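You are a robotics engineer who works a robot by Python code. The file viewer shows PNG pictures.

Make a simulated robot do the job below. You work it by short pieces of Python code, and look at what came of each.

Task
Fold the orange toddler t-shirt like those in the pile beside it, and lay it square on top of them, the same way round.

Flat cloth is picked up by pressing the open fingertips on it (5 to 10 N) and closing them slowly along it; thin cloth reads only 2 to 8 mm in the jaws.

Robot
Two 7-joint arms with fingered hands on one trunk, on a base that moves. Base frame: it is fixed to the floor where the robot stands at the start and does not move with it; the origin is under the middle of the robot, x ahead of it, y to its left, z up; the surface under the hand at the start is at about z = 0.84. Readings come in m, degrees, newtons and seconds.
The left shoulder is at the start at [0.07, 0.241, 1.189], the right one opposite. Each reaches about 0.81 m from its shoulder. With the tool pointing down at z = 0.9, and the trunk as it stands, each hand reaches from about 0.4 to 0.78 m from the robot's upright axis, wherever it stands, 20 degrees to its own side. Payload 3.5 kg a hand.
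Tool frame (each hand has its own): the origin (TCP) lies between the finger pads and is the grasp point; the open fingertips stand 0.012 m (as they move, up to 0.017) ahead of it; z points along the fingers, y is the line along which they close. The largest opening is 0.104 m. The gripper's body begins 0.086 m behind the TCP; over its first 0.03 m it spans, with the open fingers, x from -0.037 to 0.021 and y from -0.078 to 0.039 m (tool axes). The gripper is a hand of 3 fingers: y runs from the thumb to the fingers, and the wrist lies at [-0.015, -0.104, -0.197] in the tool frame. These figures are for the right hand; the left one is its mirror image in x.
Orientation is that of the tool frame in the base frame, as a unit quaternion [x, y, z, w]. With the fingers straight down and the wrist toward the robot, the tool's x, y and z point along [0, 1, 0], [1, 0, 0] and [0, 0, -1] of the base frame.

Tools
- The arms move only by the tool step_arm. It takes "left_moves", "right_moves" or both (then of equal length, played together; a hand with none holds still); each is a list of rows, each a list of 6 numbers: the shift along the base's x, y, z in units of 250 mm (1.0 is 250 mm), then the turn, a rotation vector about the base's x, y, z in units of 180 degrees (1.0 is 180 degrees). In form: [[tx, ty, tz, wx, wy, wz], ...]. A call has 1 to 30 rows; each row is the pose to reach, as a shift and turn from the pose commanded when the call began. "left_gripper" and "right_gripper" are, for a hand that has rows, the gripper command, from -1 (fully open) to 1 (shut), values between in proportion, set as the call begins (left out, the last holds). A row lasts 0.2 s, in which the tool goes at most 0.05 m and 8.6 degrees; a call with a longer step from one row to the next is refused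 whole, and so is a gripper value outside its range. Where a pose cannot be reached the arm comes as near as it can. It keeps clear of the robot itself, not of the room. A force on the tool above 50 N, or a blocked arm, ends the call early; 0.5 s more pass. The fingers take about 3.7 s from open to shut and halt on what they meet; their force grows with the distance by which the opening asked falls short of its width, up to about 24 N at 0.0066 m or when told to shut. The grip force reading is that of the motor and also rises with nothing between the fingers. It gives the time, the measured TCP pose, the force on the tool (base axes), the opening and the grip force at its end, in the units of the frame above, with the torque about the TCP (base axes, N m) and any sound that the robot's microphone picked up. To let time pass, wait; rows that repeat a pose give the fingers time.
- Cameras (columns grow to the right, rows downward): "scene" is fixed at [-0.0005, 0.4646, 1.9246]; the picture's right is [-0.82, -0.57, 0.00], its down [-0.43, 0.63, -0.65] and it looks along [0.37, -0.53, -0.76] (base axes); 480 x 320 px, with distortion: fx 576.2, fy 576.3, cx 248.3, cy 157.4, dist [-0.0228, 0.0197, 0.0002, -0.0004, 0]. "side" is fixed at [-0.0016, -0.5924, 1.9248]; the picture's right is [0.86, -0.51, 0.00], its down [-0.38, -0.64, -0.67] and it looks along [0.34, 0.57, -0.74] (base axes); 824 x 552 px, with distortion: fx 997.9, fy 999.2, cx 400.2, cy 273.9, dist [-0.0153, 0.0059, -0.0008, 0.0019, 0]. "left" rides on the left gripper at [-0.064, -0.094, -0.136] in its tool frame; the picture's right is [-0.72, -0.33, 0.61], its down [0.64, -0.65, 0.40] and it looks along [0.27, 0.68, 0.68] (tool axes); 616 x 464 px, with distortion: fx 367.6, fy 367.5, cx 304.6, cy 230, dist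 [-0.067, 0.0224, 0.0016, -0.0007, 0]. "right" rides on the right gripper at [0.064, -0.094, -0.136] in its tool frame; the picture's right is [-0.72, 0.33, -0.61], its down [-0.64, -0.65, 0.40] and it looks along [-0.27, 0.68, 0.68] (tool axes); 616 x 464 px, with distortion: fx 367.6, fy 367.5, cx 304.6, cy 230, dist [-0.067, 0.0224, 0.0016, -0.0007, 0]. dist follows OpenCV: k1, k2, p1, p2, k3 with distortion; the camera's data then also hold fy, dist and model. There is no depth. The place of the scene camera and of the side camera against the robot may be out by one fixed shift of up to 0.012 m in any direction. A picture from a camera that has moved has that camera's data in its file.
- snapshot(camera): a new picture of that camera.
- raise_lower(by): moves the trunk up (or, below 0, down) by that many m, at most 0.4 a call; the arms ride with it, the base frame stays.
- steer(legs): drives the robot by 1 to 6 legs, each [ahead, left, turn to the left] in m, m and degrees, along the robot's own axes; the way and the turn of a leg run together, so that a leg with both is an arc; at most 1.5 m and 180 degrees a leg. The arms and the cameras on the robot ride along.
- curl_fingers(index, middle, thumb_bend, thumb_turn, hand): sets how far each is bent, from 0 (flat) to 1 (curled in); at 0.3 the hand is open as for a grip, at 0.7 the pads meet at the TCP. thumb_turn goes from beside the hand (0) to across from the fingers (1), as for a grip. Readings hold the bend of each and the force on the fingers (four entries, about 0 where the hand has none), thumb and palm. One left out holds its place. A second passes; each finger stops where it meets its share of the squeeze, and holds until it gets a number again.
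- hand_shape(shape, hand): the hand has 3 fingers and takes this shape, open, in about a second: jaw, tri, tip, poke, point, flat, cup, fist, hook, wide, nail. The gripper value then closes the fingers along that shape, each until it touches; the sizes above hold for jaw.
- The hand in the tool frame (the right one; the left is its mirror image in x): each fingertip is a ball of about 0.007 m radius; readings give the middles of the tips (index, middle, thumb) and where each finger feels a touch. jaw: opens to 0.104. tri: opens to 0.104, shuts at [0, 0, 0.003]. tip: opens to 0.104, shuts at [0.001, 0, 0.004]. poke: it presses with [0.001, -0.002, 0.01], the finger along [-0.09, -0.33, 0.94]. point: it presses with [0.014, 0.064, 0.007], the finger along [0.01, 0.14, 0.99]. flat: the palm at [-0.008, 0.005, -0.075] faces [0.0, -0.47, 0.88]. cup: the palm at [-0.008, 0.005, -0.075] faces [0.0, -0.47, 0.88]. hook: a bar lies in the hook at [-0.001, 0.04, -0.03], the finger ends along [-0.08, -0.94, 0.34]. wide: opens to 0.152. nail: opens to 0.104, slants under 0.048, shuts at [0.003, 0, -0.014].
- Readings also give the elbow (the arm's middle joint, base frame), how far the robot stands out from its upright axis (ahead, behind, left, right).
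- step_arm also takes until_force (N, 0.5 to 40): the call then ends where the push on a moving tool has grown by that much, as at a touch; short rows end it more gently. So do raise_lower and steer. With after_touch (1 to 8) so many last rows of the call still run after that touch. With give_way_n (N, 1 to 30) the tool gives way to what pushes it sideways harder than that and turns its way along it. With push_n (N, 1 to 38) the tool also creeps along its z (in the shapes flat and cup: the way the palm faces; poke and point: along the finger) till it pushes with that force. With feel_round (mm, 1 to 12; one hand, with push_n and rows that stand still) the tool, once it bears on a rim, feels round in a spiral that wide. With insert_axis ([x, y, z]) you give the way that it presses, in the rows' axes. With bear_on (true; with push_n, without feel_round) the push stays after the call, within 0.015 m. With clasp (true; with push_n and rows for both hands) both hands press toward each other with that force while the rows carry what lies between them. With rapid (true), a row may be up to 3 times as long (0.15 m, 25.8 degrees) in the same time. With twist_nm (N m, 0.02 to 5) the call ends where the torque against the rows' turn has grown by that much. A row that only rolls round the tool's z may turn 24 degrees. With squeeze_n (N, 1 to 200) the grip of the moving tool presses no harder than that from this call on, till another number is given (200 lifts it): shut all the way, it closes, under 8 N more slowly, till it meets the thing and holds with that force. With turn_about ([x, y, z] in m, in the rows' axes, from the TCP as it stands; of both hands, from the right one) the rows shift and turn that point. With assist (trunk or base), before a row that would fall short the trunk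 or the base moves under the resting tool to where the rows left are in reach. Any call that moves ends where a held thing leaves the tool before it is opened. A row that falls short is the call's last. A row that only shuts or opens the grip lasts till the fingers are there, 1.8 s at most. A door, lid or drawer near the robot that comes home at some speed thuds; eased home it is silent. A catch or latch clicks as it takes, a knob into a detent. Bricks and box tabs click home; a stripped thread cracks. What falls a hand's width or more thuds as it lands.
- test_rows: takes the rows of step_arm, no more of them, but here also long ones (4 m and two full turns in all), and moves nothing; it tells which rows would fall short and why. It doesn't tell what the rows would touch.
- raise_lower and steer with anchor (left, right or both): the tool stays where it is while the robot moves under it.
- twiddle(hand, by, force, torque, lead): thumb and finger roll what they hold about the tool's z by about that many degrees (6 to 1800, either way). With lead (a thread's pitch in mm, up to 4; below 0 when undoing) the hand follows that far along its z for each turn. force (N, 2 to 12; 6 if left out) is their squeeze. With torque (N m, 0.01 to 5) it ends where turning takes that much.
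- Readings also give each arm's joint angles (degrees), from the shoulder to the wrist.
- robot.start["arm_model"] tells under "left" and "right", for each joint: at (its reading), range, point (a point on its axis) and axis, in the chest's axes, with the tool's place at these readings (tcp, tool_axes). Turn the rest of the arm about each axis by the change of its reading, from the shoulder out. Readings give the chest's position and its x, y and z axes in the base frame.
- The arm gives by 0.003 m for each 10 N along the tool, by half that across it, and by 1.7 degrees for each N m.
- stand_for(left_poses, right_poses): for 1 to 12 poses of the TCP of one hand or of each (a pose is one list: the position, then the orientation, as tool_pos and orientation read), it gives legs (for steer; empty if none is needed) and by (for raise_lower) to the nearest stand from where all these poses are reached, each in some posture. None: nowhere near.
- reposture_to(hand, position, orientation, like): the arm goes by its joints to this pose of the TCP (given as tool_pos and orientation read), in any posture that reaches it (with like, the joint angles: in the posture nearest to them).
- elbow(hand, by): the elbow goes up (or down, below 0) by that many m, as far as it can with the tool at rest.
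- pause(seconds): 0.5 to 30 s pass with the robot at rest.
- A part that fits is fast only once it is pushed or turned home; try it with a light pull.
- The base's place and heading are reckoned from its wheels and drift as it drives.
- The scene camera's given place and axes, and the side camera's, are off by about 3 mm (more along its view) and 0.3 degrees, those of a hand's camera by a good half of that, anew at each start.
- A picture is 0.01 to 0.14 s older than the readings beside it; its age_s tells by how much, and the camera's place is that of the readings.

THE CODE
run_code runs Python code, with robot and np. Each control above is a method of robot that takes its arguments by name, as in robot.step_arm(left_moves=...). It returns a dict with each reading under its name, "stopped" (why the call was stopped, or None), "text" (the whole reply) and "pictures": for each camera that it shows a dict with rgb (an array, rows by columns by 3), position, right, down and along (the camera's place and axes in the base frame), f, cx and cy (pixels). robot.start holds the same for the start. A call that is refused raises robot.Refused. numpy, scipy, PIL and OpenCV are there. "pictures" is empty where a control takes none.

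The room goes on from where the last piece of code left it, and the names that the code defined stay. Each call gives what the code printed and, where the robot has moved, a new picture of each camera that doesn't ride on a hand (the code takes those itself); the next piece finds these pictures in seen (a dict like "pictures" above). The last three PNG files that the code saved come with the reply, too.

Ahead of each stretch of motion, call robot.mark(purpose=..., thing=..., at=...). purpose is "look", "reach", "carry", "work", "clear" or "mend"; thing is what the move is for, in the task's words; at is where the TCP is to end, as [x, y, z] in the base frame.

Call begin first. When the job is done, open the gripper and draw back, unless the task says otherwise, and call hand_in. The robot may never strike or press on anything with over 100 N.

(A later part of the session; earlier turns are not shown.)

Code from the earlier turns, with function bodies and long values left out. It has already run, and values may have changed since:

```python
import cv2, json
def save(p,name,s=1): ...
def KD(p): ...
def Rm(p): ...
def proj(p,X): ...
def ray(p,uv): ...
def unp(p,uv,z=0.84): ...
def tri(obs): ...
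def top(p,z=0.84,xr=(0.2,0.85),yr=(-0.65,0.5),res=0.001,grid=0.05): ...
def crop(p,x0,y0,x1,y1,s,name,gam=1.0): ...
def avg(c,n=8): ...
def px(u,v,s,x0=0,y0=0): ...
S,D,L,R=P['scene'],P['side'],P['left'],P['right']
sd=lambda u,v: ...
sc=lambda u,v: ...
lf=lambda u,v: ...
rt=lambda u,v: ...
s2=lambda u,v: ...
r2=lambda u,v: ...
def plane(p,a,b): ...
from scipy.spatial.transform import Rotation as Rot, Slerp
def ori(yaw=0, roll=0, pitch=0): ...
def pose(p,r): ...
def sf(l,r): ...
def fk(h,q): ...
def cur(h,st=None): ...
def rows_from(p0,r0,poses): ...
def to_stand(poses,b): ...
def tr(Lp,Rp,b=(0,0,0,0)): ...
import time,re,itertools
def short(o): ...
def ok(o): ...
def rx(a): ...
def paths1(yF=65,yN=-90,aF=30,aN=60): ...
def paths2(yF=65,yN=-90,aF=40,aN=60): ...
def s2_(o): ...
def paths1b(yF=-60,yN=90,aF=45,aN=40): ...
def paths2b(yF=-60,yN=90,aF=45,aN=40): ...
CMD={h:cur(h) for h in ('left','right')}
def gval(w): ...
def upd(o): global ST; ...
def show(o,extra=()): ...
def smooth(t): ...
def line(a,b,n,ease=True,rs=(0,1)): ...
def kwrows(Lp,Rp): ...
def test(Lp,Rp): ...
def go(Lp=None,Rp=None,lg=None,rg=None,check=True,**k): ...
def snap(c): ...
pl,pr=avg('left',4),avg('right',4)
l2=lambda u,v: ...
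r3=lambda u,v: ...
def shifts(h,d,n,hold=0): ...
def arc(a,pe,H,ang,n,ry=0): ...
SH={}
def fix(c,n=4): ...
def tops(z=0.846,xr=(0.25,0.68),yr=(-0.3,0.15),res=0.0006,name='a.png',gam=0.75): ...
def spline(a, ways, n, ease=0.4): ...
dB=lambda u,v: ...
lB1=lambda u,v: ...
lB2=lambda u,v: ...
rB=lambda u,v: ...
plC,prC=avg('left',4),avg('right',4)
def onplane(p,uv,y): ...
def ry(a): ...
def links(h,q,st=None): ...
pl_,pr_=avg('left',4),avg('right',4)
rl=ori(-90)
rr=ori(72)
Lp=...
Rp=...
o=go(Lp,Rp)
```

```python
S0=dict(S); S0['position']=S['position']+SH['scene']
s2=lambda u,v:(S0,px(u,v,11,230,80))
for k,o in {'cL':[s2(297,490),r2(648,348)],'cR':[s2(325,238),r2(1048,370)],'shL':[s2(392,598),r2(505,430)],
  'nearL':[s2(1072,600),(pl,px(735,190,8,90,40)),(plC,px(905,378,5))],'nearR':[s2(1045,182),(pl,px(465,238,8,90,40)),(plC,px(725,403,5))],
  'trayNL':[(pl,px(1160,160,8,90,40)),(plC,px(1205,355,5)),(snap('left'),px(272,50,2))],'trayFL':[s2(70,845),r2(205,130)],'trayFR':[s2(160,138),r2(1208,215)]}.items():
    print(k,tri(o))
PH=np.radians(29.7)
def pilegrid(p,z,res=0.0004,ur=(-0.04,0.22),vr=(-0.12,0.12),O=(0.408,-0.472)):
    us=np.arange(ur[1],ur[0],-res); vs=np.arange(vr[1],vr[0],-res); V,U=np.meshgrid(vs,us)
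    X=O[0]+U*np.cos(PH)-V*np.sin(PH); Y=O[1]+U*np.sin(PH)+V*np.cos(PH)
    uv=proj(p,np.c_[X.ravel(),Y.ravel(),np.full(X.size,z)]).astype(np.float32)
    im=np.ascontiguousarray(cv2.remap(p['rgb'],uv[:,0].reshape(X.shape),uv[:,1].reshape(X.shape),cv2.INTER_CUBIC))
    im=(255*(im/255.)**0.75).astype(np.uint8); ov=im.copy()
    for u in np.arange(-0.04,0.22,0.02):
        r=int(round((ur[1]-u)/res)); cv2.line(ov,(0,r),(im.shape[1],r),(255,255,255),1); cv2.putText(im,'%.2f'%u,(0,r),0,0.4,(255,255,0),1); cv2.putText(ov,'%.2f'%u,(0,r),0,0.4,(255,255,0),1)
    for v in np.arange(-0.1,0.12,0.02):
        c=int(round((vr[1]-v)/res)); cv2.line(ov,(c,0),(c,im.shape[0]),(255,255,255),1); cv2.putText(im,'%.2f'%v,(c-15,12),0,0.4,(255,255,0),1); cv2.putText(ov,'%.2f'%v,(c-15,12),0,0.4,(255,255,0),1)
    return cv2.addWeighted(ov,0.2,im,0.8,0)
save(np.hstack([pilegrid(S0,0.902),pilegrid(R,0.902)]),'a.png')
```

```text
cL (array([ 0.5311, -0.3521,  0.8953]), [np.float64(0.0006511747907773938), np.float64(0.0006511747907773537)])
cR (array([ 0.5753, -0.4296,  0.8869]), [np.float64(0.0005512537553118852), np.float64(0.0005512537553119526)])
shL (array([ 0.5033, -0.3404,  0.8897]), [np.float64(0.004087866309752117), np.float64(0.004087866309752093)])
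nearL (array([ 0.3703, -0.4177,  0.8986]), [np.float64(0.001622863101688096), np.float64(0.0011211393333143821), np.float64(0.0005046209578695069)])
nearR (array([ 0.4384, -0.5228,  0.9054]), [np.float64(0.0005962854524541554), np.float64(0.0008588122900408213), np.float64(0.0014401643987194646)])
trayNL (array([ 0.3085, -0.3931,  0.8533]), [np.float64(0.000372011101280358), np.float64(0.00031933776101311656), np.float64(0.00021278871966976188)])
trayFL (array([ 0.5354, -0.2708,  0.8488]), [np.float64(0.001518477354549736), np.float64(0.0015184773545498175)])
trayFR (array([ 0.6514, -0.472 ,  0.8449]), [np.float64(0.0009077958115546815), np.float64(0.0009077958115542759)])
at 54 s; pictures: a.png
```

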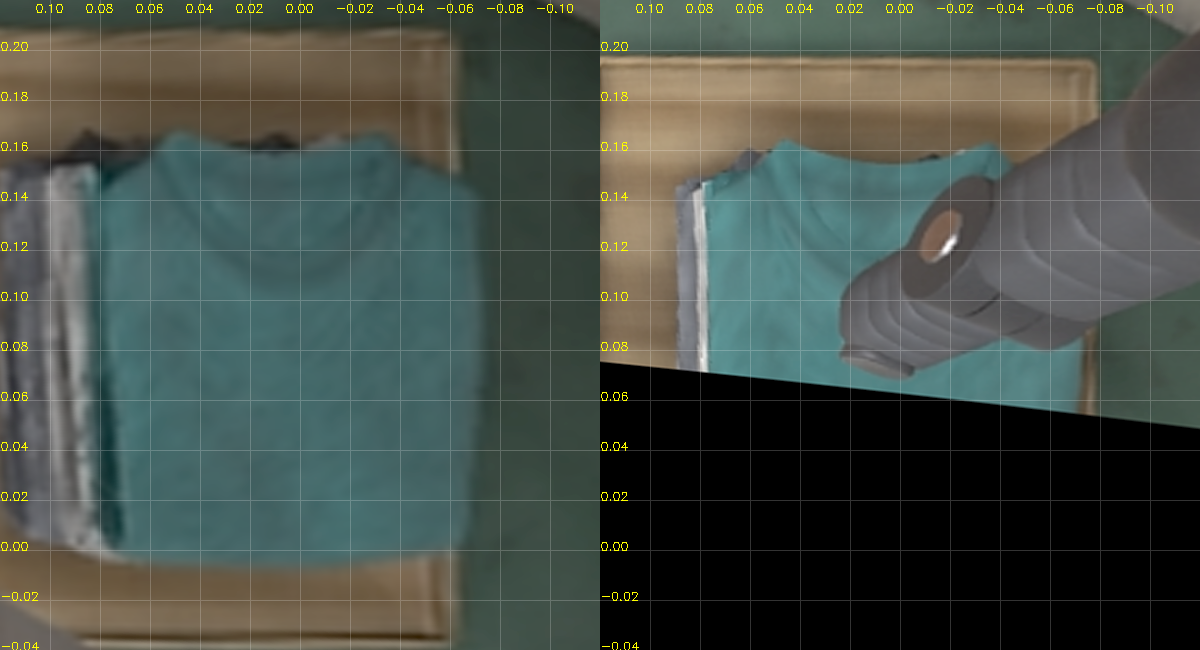

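```python
robot.mark(purpose='work',thing='body of the orange t-shirt',at=[0.596,-0.188,0.865])
Lp=line(CMD['left'],((0.317,-0.181,0.865),rx(28)*rl),4); Rp=line(CMD['right'],((0.596,-0.188,0.865),ry(3)*rx(29)*rr),4)
o=go(Lp,Rp); show(o)
tops(z=0.85,yr=(-0.32,0.1)); save(snap('right'),'c.png',2)
PO=np.array([0.408,-0.472]); PU=np.array([np.cos(PH),np.sin(PH)]); PV=np.array([-np.sin(PH),np.cos(PH)])
def pp(u,v,z): return np.r_[PO+u*PU+v*PV,z]
def po(psi,pitch,phi=29.7,roll=0): return Rot.from_euler('z',phi,degrees=True)*ry(pitch)*Rot.from_euler('x',roll,degrees=True)*ori(psi)
def lay(psiL,psiR,pL,pR,hv=0.051):
    us=[(0.15,1.085),(0.09,1.01),(0.04,0.955),(0.005,0.925)]
    Lq=[((0.42,-0.066,1.04),po(psiL,20,0))]+[(pp(u,0.002+hv,z),po(psiL,p)) for (u,z),p in zip(us,pL)]
    Rq=[((0.42,-0.168,1.04),po(psiR,20,0))]+[(pp(u,0.002-hv,z),po(psiR,p)) for (u,z),p in zip(us,pR)]
    return Lq,Rq
```

```text
t 55.4 stopped None
left [0.3166, -0.1812, 0.865] F [2.1, 0.4, 1.2] open 0.0 gf 23.4 ff [0.1, 0.0, 0.1, 0.0, 0.0, 0.0] tips [[-0.0076, 0.004, 0.0051], [0.0087, 0.0018, 0.0032], [0.0005, -0.0093, 0.0041]]
right [0.5966, -0.1883, 0.8649] F [-0.5, 1.3, 0.9] open 0.0 gf 24.2 ff [0.1, 0.1, 0.0, 0.0, 0.1, 0.1] tips [[0.0064, 0.0018, 0.0038], [-0.0117, 0.0035, 0.0038], [-0.0004, -0.009, 0.0043]]
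at 55 s; pictures: scene, side, a.png, c.png
```

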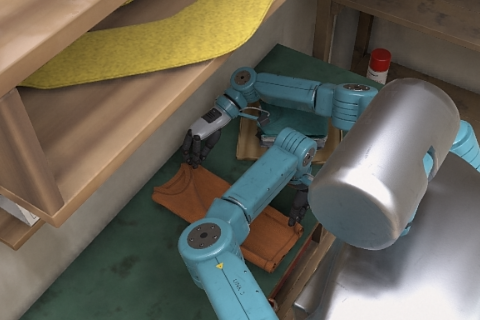

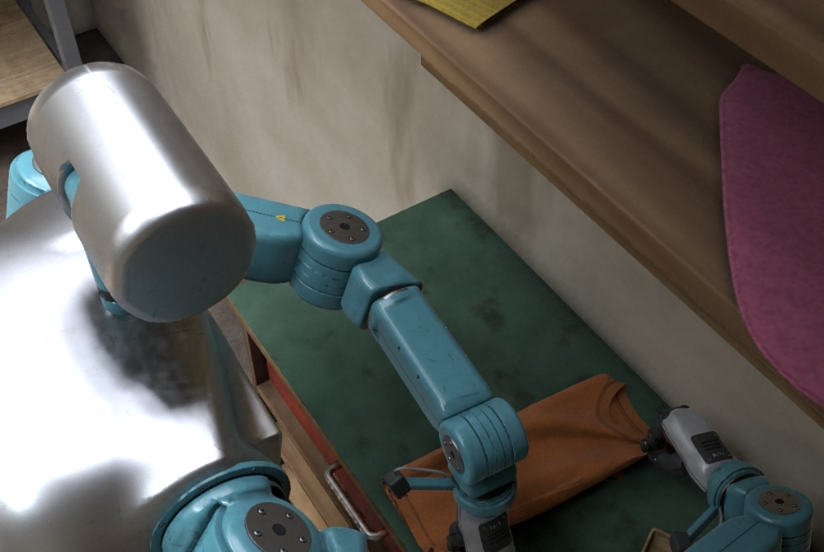

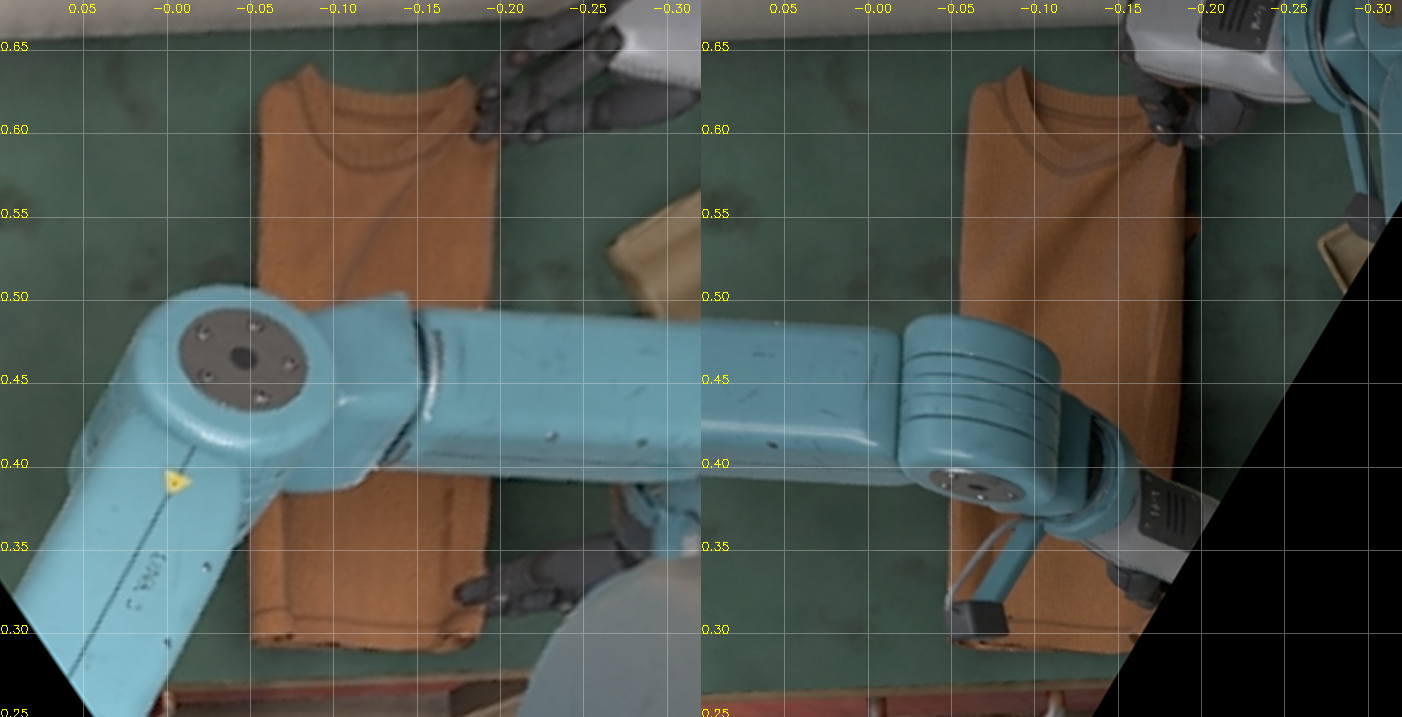

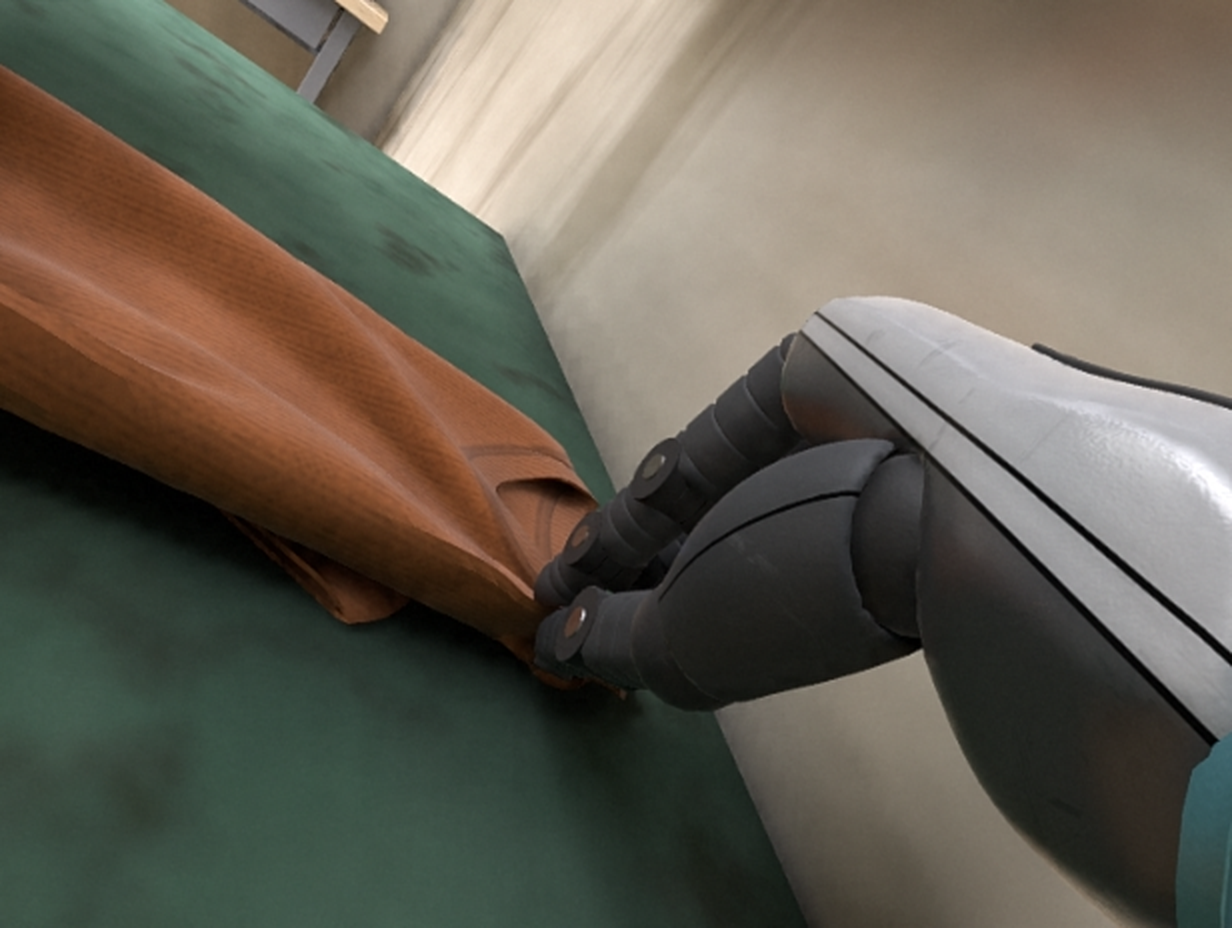

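```python
for psi in (15,20,25,30,35):
  for hv in (0.046,):
    Lq=[((0.36,-0.08,0.95),ori(-70)),((0.457,-0.122+hv,0.92),ori(-psi)),((0.457,-0.122+hv,0.856),ori(-psi)),((0.44,-0.122+hv,1.05),po(-psi,25,0))]
    Rq=[((0.55,-0.22,0.92),ori(60)),((0.457,-0.122-hv,0.92),ori(psi)),((0.457,-0.122-hv,0.856),ori(psi)),((0.44,-0.122-hv,1.05),po(psi,25,0))]
    print(psi,hv,s2_(tr(Lq,Rq)))
def lay(psiL,psiR,pL,pR,b,hv=0.047):
    us=[(0.15,1.08),(0.09,1.01),(0.04,0.955),(0.005,0.925)]
    Rz=Rot.from_euler('z',b[2],degrees=True); t=np.array([b[0],b[1],0])
    Lq=[(Rz.apply((0.36,-0.08,0.95))+t,Rz*ori(-70)),(Rz.apply((0.44,-0.075,1.07))+t,Rz*po(psiL,25,0))]+[(pp(u,0.002+hv,z),po(psiL,p)) for (u,z),p in zip(us,pL)]
    Rq=[(Rz.apply((0.55,-0.22,0.92))+t,Rz*ori(60)),(Rz.apply((0.44,-0.169,1.07))+t,Rz*po(psiR,25,0))]+[(pp(u,0.002-hv,z),po(psiR,p)) for (u,z),p in zip(us,pR)]
    return Lq,Rq
for b in itertools.product((0,-0.06),(-0.22,-0.28,-0.34),(0,-12),(0,)):
    for psL,psR in ((-35,25),(-50,15)):
        print(b,psL,psR,s2_(tr(*lay(psL,psR,(30,30,30,30),(40,40,35,30),b),b)))
```

```text
15 0.046 ['l:ok', 'r:row 4 (row 4: joint 4 at its end; short by 0.069 m and 10.0 degrees; the ']
20 0.046 ['l:ok', 'r:row 4 (row 4: joint 4 at its end; short by 0.062 m and 9.0 degrees; the l']
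25 0.046 ['l:ok', 'r:row 4 (row 4: joint 4 at its end; short by 0.058 m and 7.0 degrees; the l']
30 0.046 ['l:ok', 'r:row 4 (row 4: joint 4 at its end; short by 0.049 m and 6.0 degrees; the l']
35 0.046 ['l:ok', 'r:row 4 (row 4: joint 4 at its end; short by 0.037 m and 5.0 degrees; the l']
(0, -0.22, 0, 0) -35 25 ['l:row 4, 5, 6 (row 4: joint 2 at its end; short by 0.004 m and 0.0 degrees;', 'r:row 2 (row 2: joint 4 at its end; short by 0.026 m and 6.0 degrees; anoth']
(0, -0.22, 0, 0) -50 15 ['l:row 5, 6 (row 5: joint 2 at its end; short by 0.016 m and 0.0 degrees; no', 'r:row 2, 3 (row 2: joint 4 at its end; short by 0.034 m and 9.0 degrees; an']
(0, -0.22, -12, 0) -35 25 ['l:row 6 (row 6: joint 2, 6 at its end; short by 0.024 m and 0.0 degrees; th', 'r:row 2 (row 2: joint 4 at its end; short by 0.026 m and 6.0 degrees; anoth']
(0, -0.22, -12, 0) -50 15 ['l:ok', 'r:row 2, 3 (row 2: joint 4 at its end; short by 0.034 m and 9.0 degrees; an']
(0, -0.28, 0, 0) -35 25 ['l:row 6 (row 6: joint 2, 6 at its end; short by 0.02 m and 0.0 degrees; the', 'r:row 2 (row 2: joint 4 at its end; short by 0.026 m and 6.0 degrees; anoth']
(0, -0.28, 0, 0) -50 15 ['l:ok', 'r:row 2, 3 (row 2: joint 4 at its end; short by 0.034 m and 9.0 degrees; an']
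(0, -0.28, -12, 0) -35 25 ['l:ok', 'r:row 2 (row 2: joint 4 at its end; short by 0.026 m and 6.0 degrees; anoth']
(0, -0.28, -12, 0) -50 15 ['l:ok', 'r:row 2, 3 (row 2: joint 4 at its end; short by 0.034 m and 9.0 degrees; an']
(0, -0.34, 0, 0) -35 25 ["l:row 6 (row 6: the arm would meet the robot's body; short by 0.01 m and 0.", 'r:row 2 (row 2: joint 4 at its end; short by 0.026 m and 6.0 degrees; anoth']
(0, -0.34, 0, 0) -50 15 ["l:row 6 (row 6: the arm would meet the robot's body; short by 0.016 m and 0", 'r:row 2, 3 (row 2: joint 4 at its end; short by 0.034 m and 9.0 degrees; an']
(0, -0.34, -12, 0) -35 25 ["l:row 6 (row 6: the arm would meet the robot's body; short by 0.01 m and 0.", 'r:row 2 (row 2: joint 4 at its end; short by 0.026 m and 6.0 degrees; the l']
(0, -0.34, -12, 0) -50 15 ["l:row 6 (row 6: the arm would meet the robot's body; short by 0.016 m and 0", 'r:row 2, 3 (row 2: joint 4 at its end; short by 0.034 m and 9.0 degrees; th']
(-0.06, -0.22, 0, 0) -35 25 ['l:row 5, 6 (row 5: joint 2 at its end; short by 0.067 m and 0.0 degrees; no', 'r:row 2 (row 2: joint 4 at its end; short by 0.026 m and 6.0 degrees; anoth']
(-0.06, -0.22, 0, 0) -50 15 ['l:row 6 (row 6: joint 2 at its end; short by 0.042 m and 0.0 degrees; no cl', 'r:row 2 (row 2: joint 4 at its end; short by 0.034 m and 9.0 degrees; anoth']
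(-0.06, -0.22, -12, 0) -35 25 ['l:ok', 'r:row 2 (row 2: joint 4 at its end; short by 0.026 m and 6.0 degrees; anoth']
(-0.06, -0.22, -12, 0) -50 15 ['l:ok', 'r:row 2 (row 2: joint 4 at its end; short by 0.034 m and 9.0 degrees; anoth']
(-0.06, -0.28, 0, 0) -35 25 ['l:ok', 'r:row 2 (row 2: joint 4 at its end; short by 0.026 m and 6.0 degrees; anoth']
(-0.06, -0.28, 0, 0) -50 15 ['l:ok', 'r:row 2 (row 2: joint 4 at its end; short by 0.034 m and 9.0 degrees; anoth']
(-0.06, -0.28, -12, 0) -35 25 ['l:ok', 'r:row 2 (row 2: joint 4 at its end; short by 0.026 m and 6.0 degrees; anoth']
(-0.06, -0.28, -12, 0) -50 15 ['l:ok', 'r:row 2 (row 2: joint 4 at its end; short by 0.034 m and 9.0 degrees; anoth']
(-0.06, -0.34, 0, 0) -35 25 ['l:ok', 'r:row 2 (row 2: joint 4 at its end; short by 0.026 m and 6.0 degrees; anoth']
(-0.06, -0.34, 0, 0) -50 15 ['l:ok', 'r:row 2 (row 2: joint 4 at its end; short by 0.034 m and 9.0 degrees; anoth']
(-0.06, -0.34, -12, 0) -35 25 ['l:ok', 'r:row 2 (row 2: joint 4 at its end; short by 0.026 m and 6.0 degrees; anoth']
(-0.06, -0.34, -12, 0) -50 15 ['l:ok', 'r:row 2 (row 2: joint 4 at its end; short by 0.034 m and 9.0 degrees; anoth']
at 55 s; pictures: scene, side
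```

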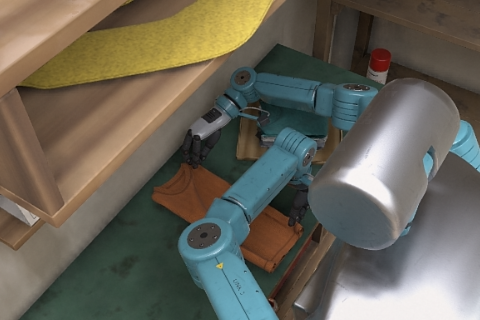

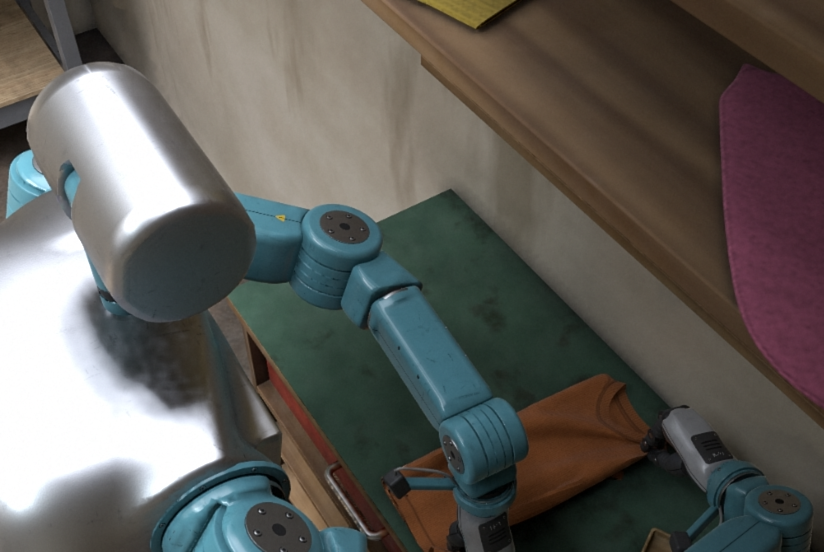

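```python
robot.mark(purpose='clear',thing='body of the orange t-shirt',at=[0.585,-0.226,0.876])
Lp=line(CMD['left'],((0.317,-0.183,0.868),rx(26)*rl),4,ease=False); Rp=line(CMD['right'],((0.596,-0.189,0.868),ry(3)*rx(26)*rr),4,ease=False)
Lp+=spline(Lp[-1],[((0.317,-0.203,0.867),rx(16)*rl),((0.318,-0.220,0.875),rx(6)*rl),((0.345,-0.18,0.905),ori(-80)),((0.41,-0.105,0.915),ori(-50)),((0.457,-0.074,0.908),ori(-28))],20)
Rp+=spline(Rp[-1],[((0.595,-0.208,0.867),ry(3)*rx(17)*rr),((0.588,-0.226,0.875),ry(5)*rx(10)*rr),((0.555,-0.225,0.897),ry(4)*rx(4)*ori(60)),((0.505,-0.20,0.91),ori(42)),((0.457,-0.172,0.908),ori(28))],20)
o=go(Lp[:13],Rp[:13],gval(0.018),gval(0.018)); show(o)
robot.mark(purpose='reach',thing='middle of the orange t-shirt',at=[0.457,-0.172,0.857])
o=go(Lp[13:],Rp[13:],gval(0.032),gval(0.032)); show(o)
plD,prD=avg('left',4),avg('right',4)
save(plD,'b.png',2);save(prD,'c.png',2); tops(z=0.85,yr=(-0.32,0.1))
```

```text
t 58.5 stopped None
left [0.3502, -0.1717, 0.9086] F [0.2, -0.5, -0.7] open 0.021 gf 0.0 ff [0.0, 0.0, 0.0, 0.0, 0.0, 0.1] tips [[-0.0058, 0.017, 0.0028], [0.0113, 0.0157, 0.0042], [0.0006, -0.0173, 0.0027]]
right [0.559, -0.2271, 0.8947] F [-0.2, 0.0, -0.4] open 0.0192 gf 0.0 ff [0.0, 0.0, 0.0, 0.0, 0.1, 0.0] tips [[0.0061, 0.0157, 0.0044], [-0.0108, 0.0166, 0.0042], [-0.0001, -0.0177, 0.0028]]
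t 61.1 stopped None
left [0.4567, -0.0742, 0.9079] F [-1.0, -0.7, -0.5] open 0.0335 gf 0.1 ff [0.0, 0.0, 0.1, 0.1, 0.0, 0.0] tips [[-0.0059, 0.023, 0.0026], [0.0112, 0.0226, 0.0037], [0.0007, -0.024, 0.0026]]
right [0.4574, -0.1728, 0.9082] F [-0.2, 0.0, -0.2] open 0.0323 gf 0.1 ff [0.1, 0.0, 0.0, 0.0, 0.0, 0.0] tips [[0.0056, 0.0232, 0.0037], [-0.0116, 0.0229, 0.0037], [0.0002, -0.0235, 0.0034]]
at 61 s; pictures: scene, side, b.png, c.png, a.png
```

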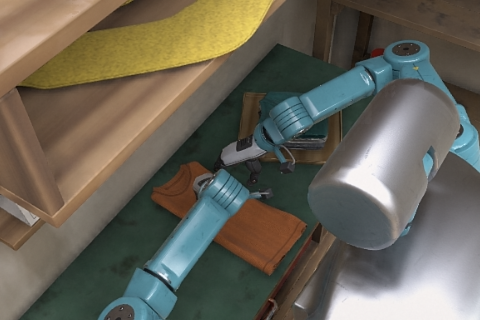

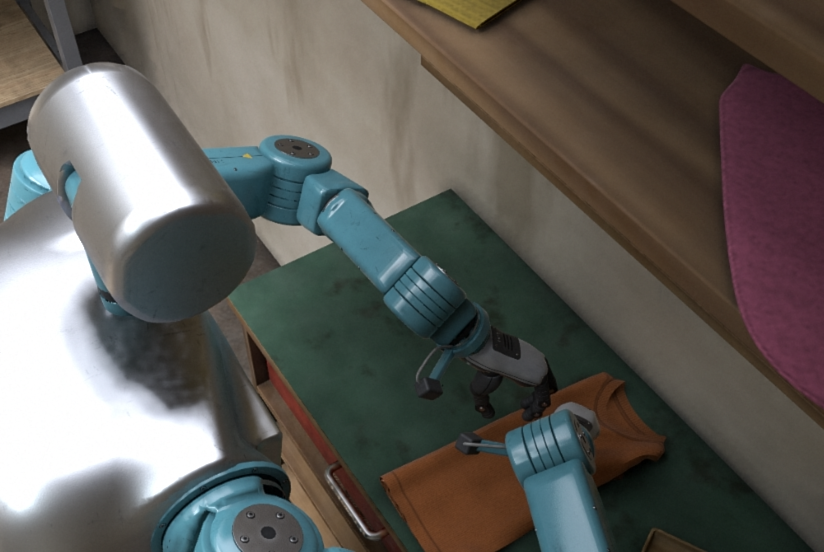

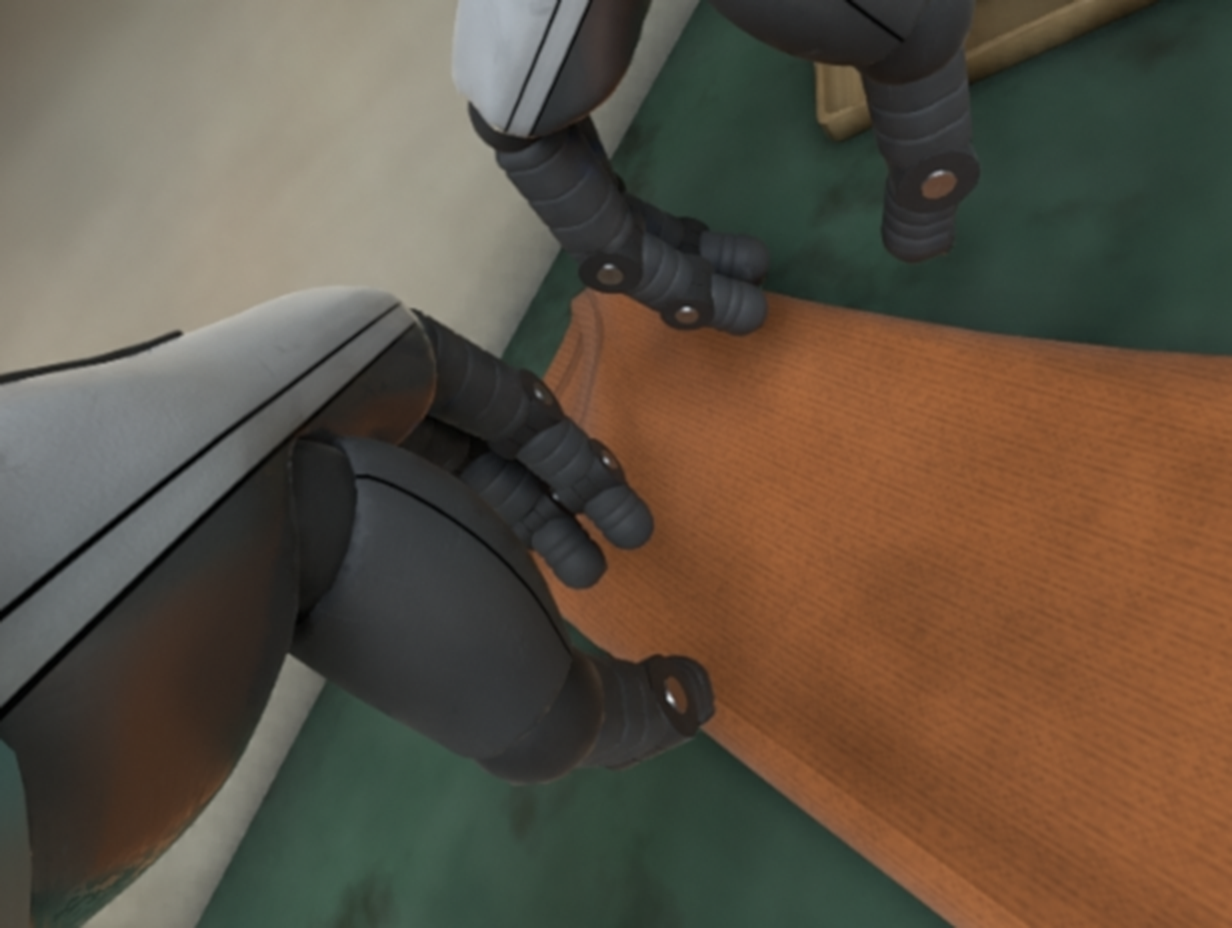

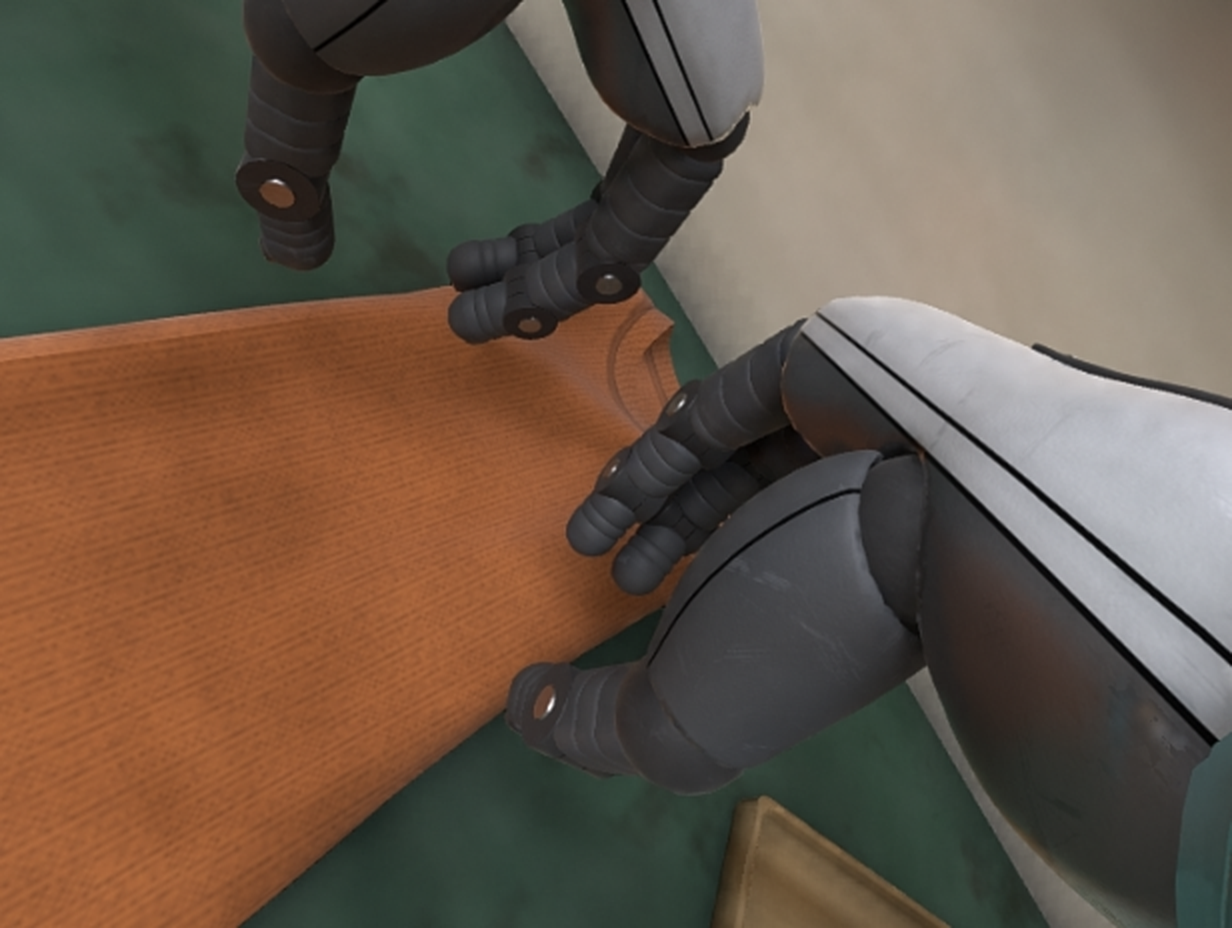

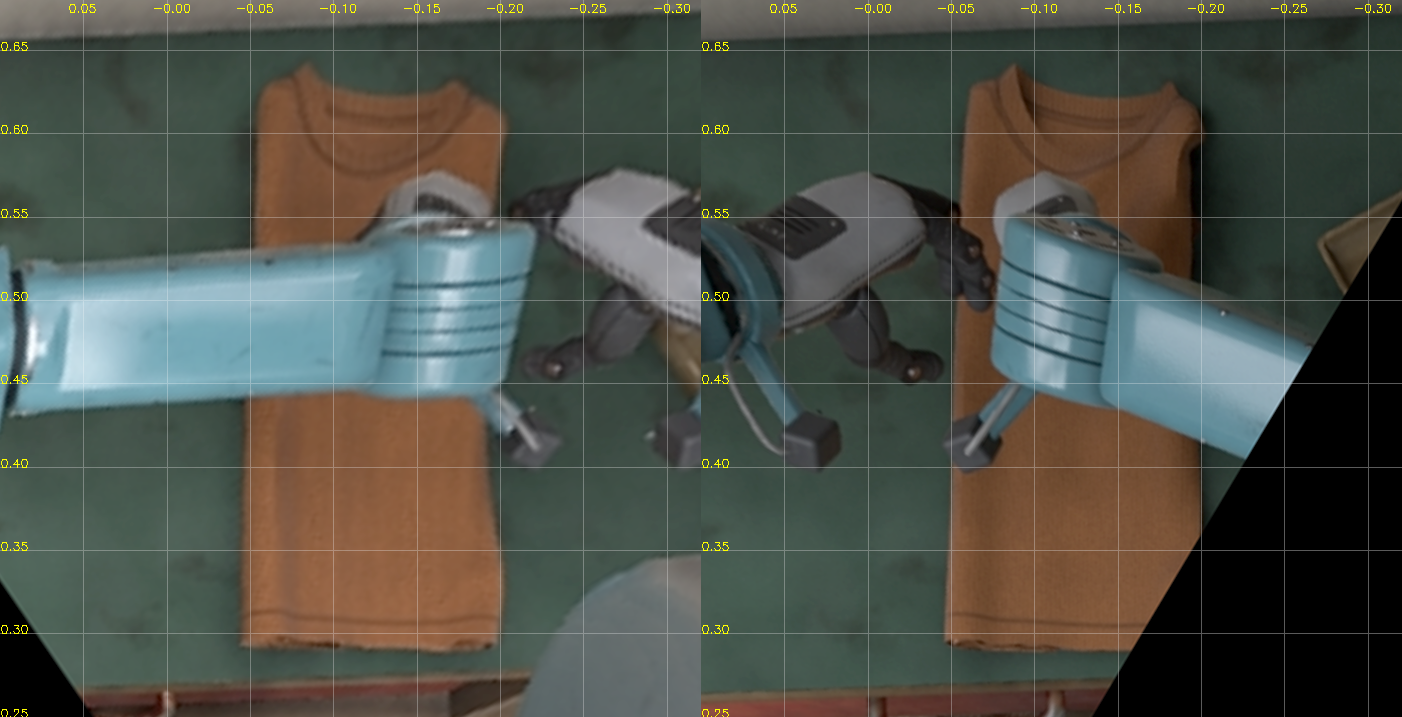

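```python
save(np.hstack([top(plD,0.85,(0.36,0.60),(-0.22,-0.02),0.0003,0.02),top(prD,0.85,(0.36,0.60),(-0.22,-0.02),0.0003,0.02)]),'a.png')
gL=((0.4575,-0.073,0.862),ori(-28)); gR=((0.4555,-0.173,0.862),ori(28))
o=go(line(CMD['left'],gL,4),line(CMD['right'],gR,4)); show(o)
o=go([CMD['left']]*5,[CMD['right']]*5,push_n=7); show(o)
o=go([CMD['left']]*9,[CMD['right']]*9,1,1,push_n=7); show(o)
save(snap('left'),'b.png',2);save(snap('right'),'c.png',2)
```

```text
t 62.3 stopped None
left [0.4573, -0.0738, 0.8615] F [-0.1, 0.1, 0.0] open 0.0335 gf 0.0 ff [0.0, 0.1, 0.0, 0.0, 0.0, 0.1] tips [[-0.0059, 0.023, 0.0026], [0.0112, 0.0226, 0.0037], [0.0007, -0.024, 0.0026]]
right [0.4556, -0.174, 0.8617] F [-0.2, 0.0, 0.2] open 0.0323 gf 0.1 ff [0.1, 0.0, 0.1, 0.1, 0.0, 0.0] tips [[0.0056, 0.0232, 0.0037], [-0.0116, 0.0229, 0.0037], [0.0002, -0.0235, 0.0034]]
t 63.8 stopped None
left [0.4573, -0.074, 0.8549] F [0.0, -0.5, 5.7] open 0.0305 gf 0.1 ff [0.1, 0.0, 0.0, 0.0, 0.0, 0.1] tips [[-0.006, 0.0225, 0.0042], [0.0112, 0.0226, 0.0037], [-0.0003, -0.0223, 0.0034]]
right [0.4564, -0.1731, 0.8555] F [0.4, 0.3, 5.4] open 0.0325 gf 0.0 ff [0.1, 0.0, 0.1, 0.0, 0.1, 0.0] tips [[0.0056, 0.0232, 0.0037], [-0.0116, 0.0229, 0.0037], [0.0002, -0.0235, 0.0034]]
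t 67.8 stopped None
left [0.4564, -0.0744, 0.8536] F [-1.2, -0.8, 7.2] open 0.0 gf 24.3 ff [0.0, 0.1, 0.0, 0.0, 0.1, 0.0] tips [[-0.006, 0.0, 0.0033], [0.0123, 0.0006, 0.0033], [0.0041, -0.0042, 0.0027]]
right [0.4565, -0.1719, 0.8558] F [-0.2, 2.6, 6.6] open 0.0 gf 23.6 ff [0.1, 0.0, 0.1, 0.1, 0.1, 0.1] tips [[0.0061, 0.0062, 0.0049], [-0.0124, 0.004, 0.0049], [0.0002, -0.0052, 0.0039]]
at 68 s; pictures: scene, side, a.png, b.png, c.png
```

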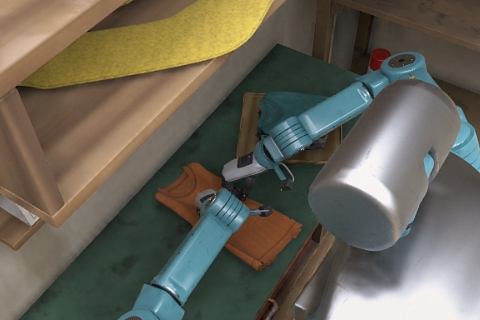

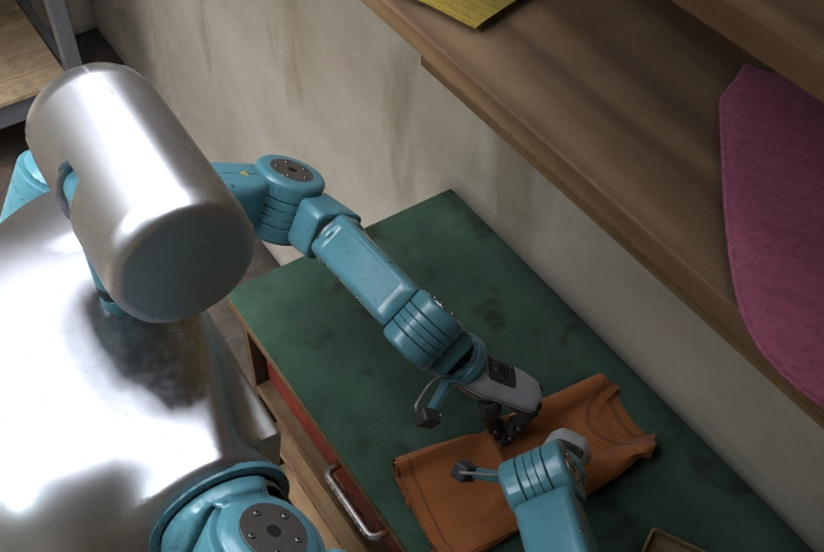

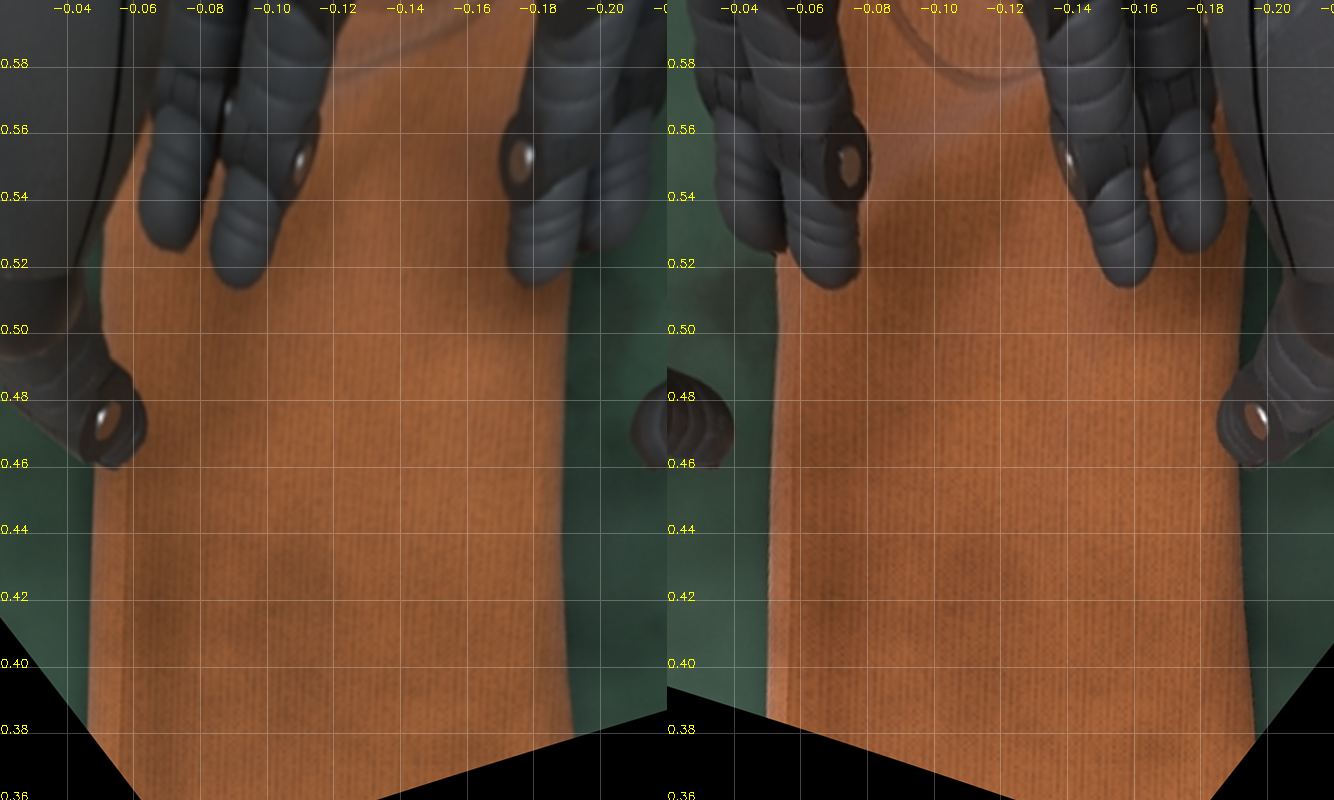

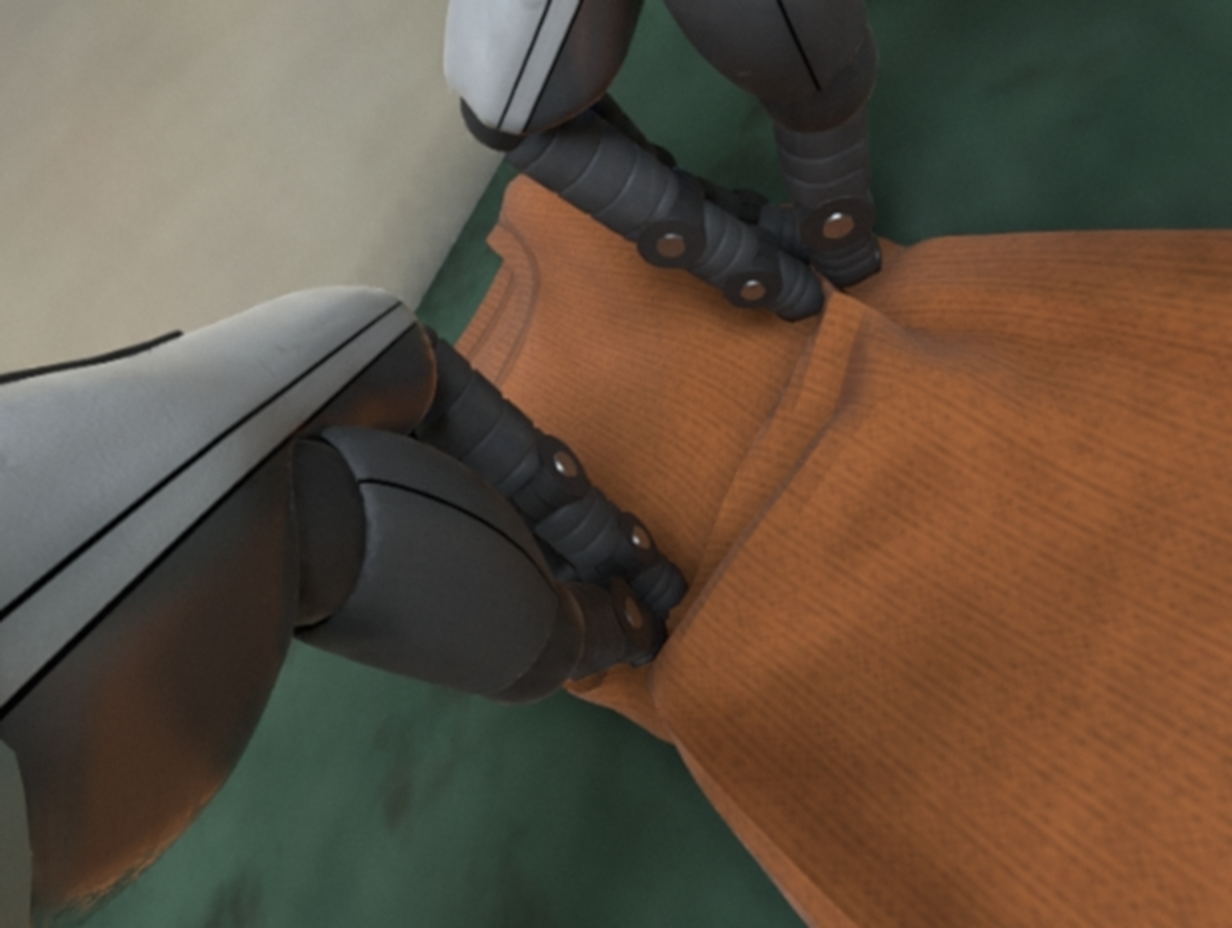

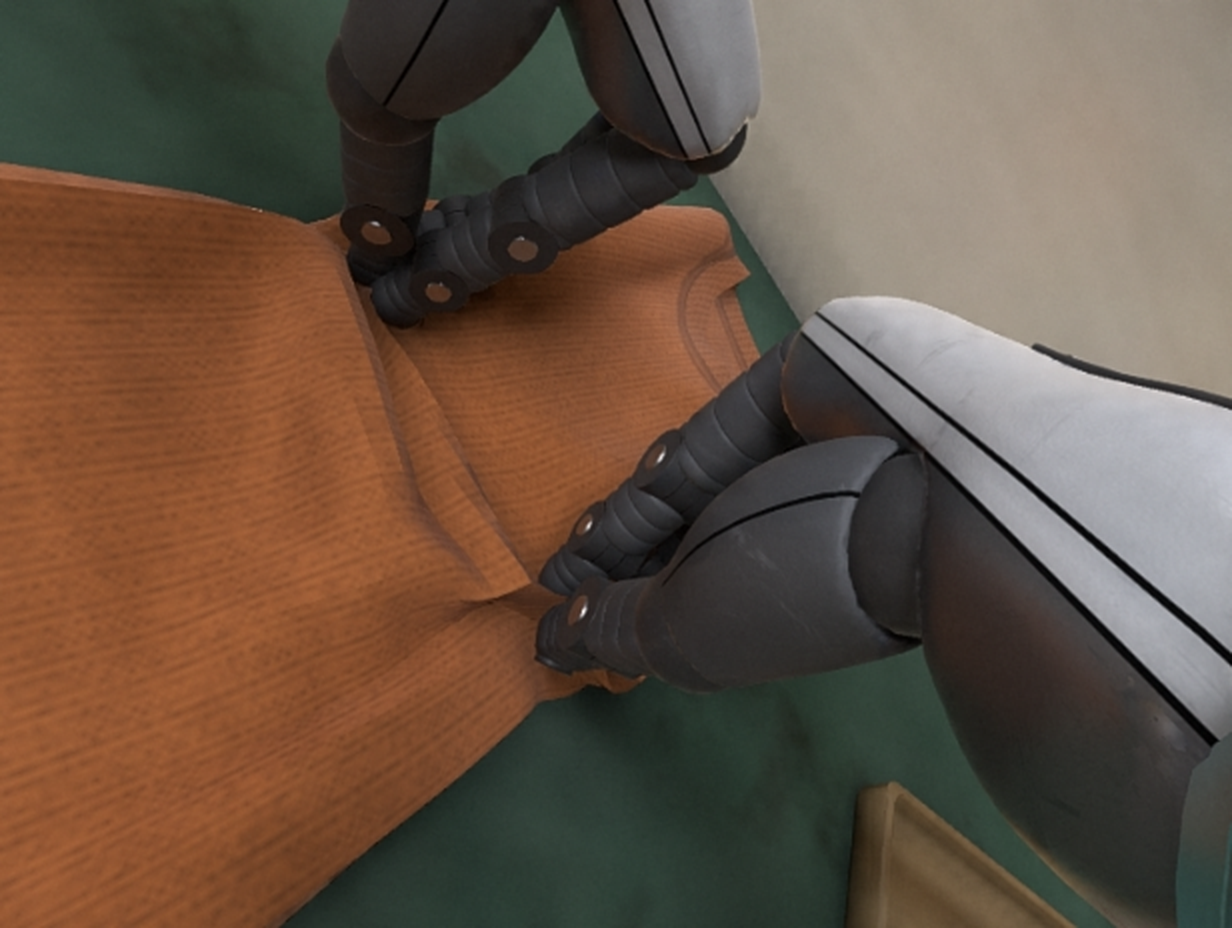

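```python
plE,prE=avg('left',8),avg('right',8)
crop(plE,250,250,400,400,7,'a.png',0.6); crop(prE,130,70,280,220,7,'b.png',0.6); crop(fix('side',8),450,390,560,480,10,'c.png',0.6)
print(robot.snapshot(camera='left')['text'])
```

```text
taken
at 73 s; pictures: a.png, b.png, c.png
```

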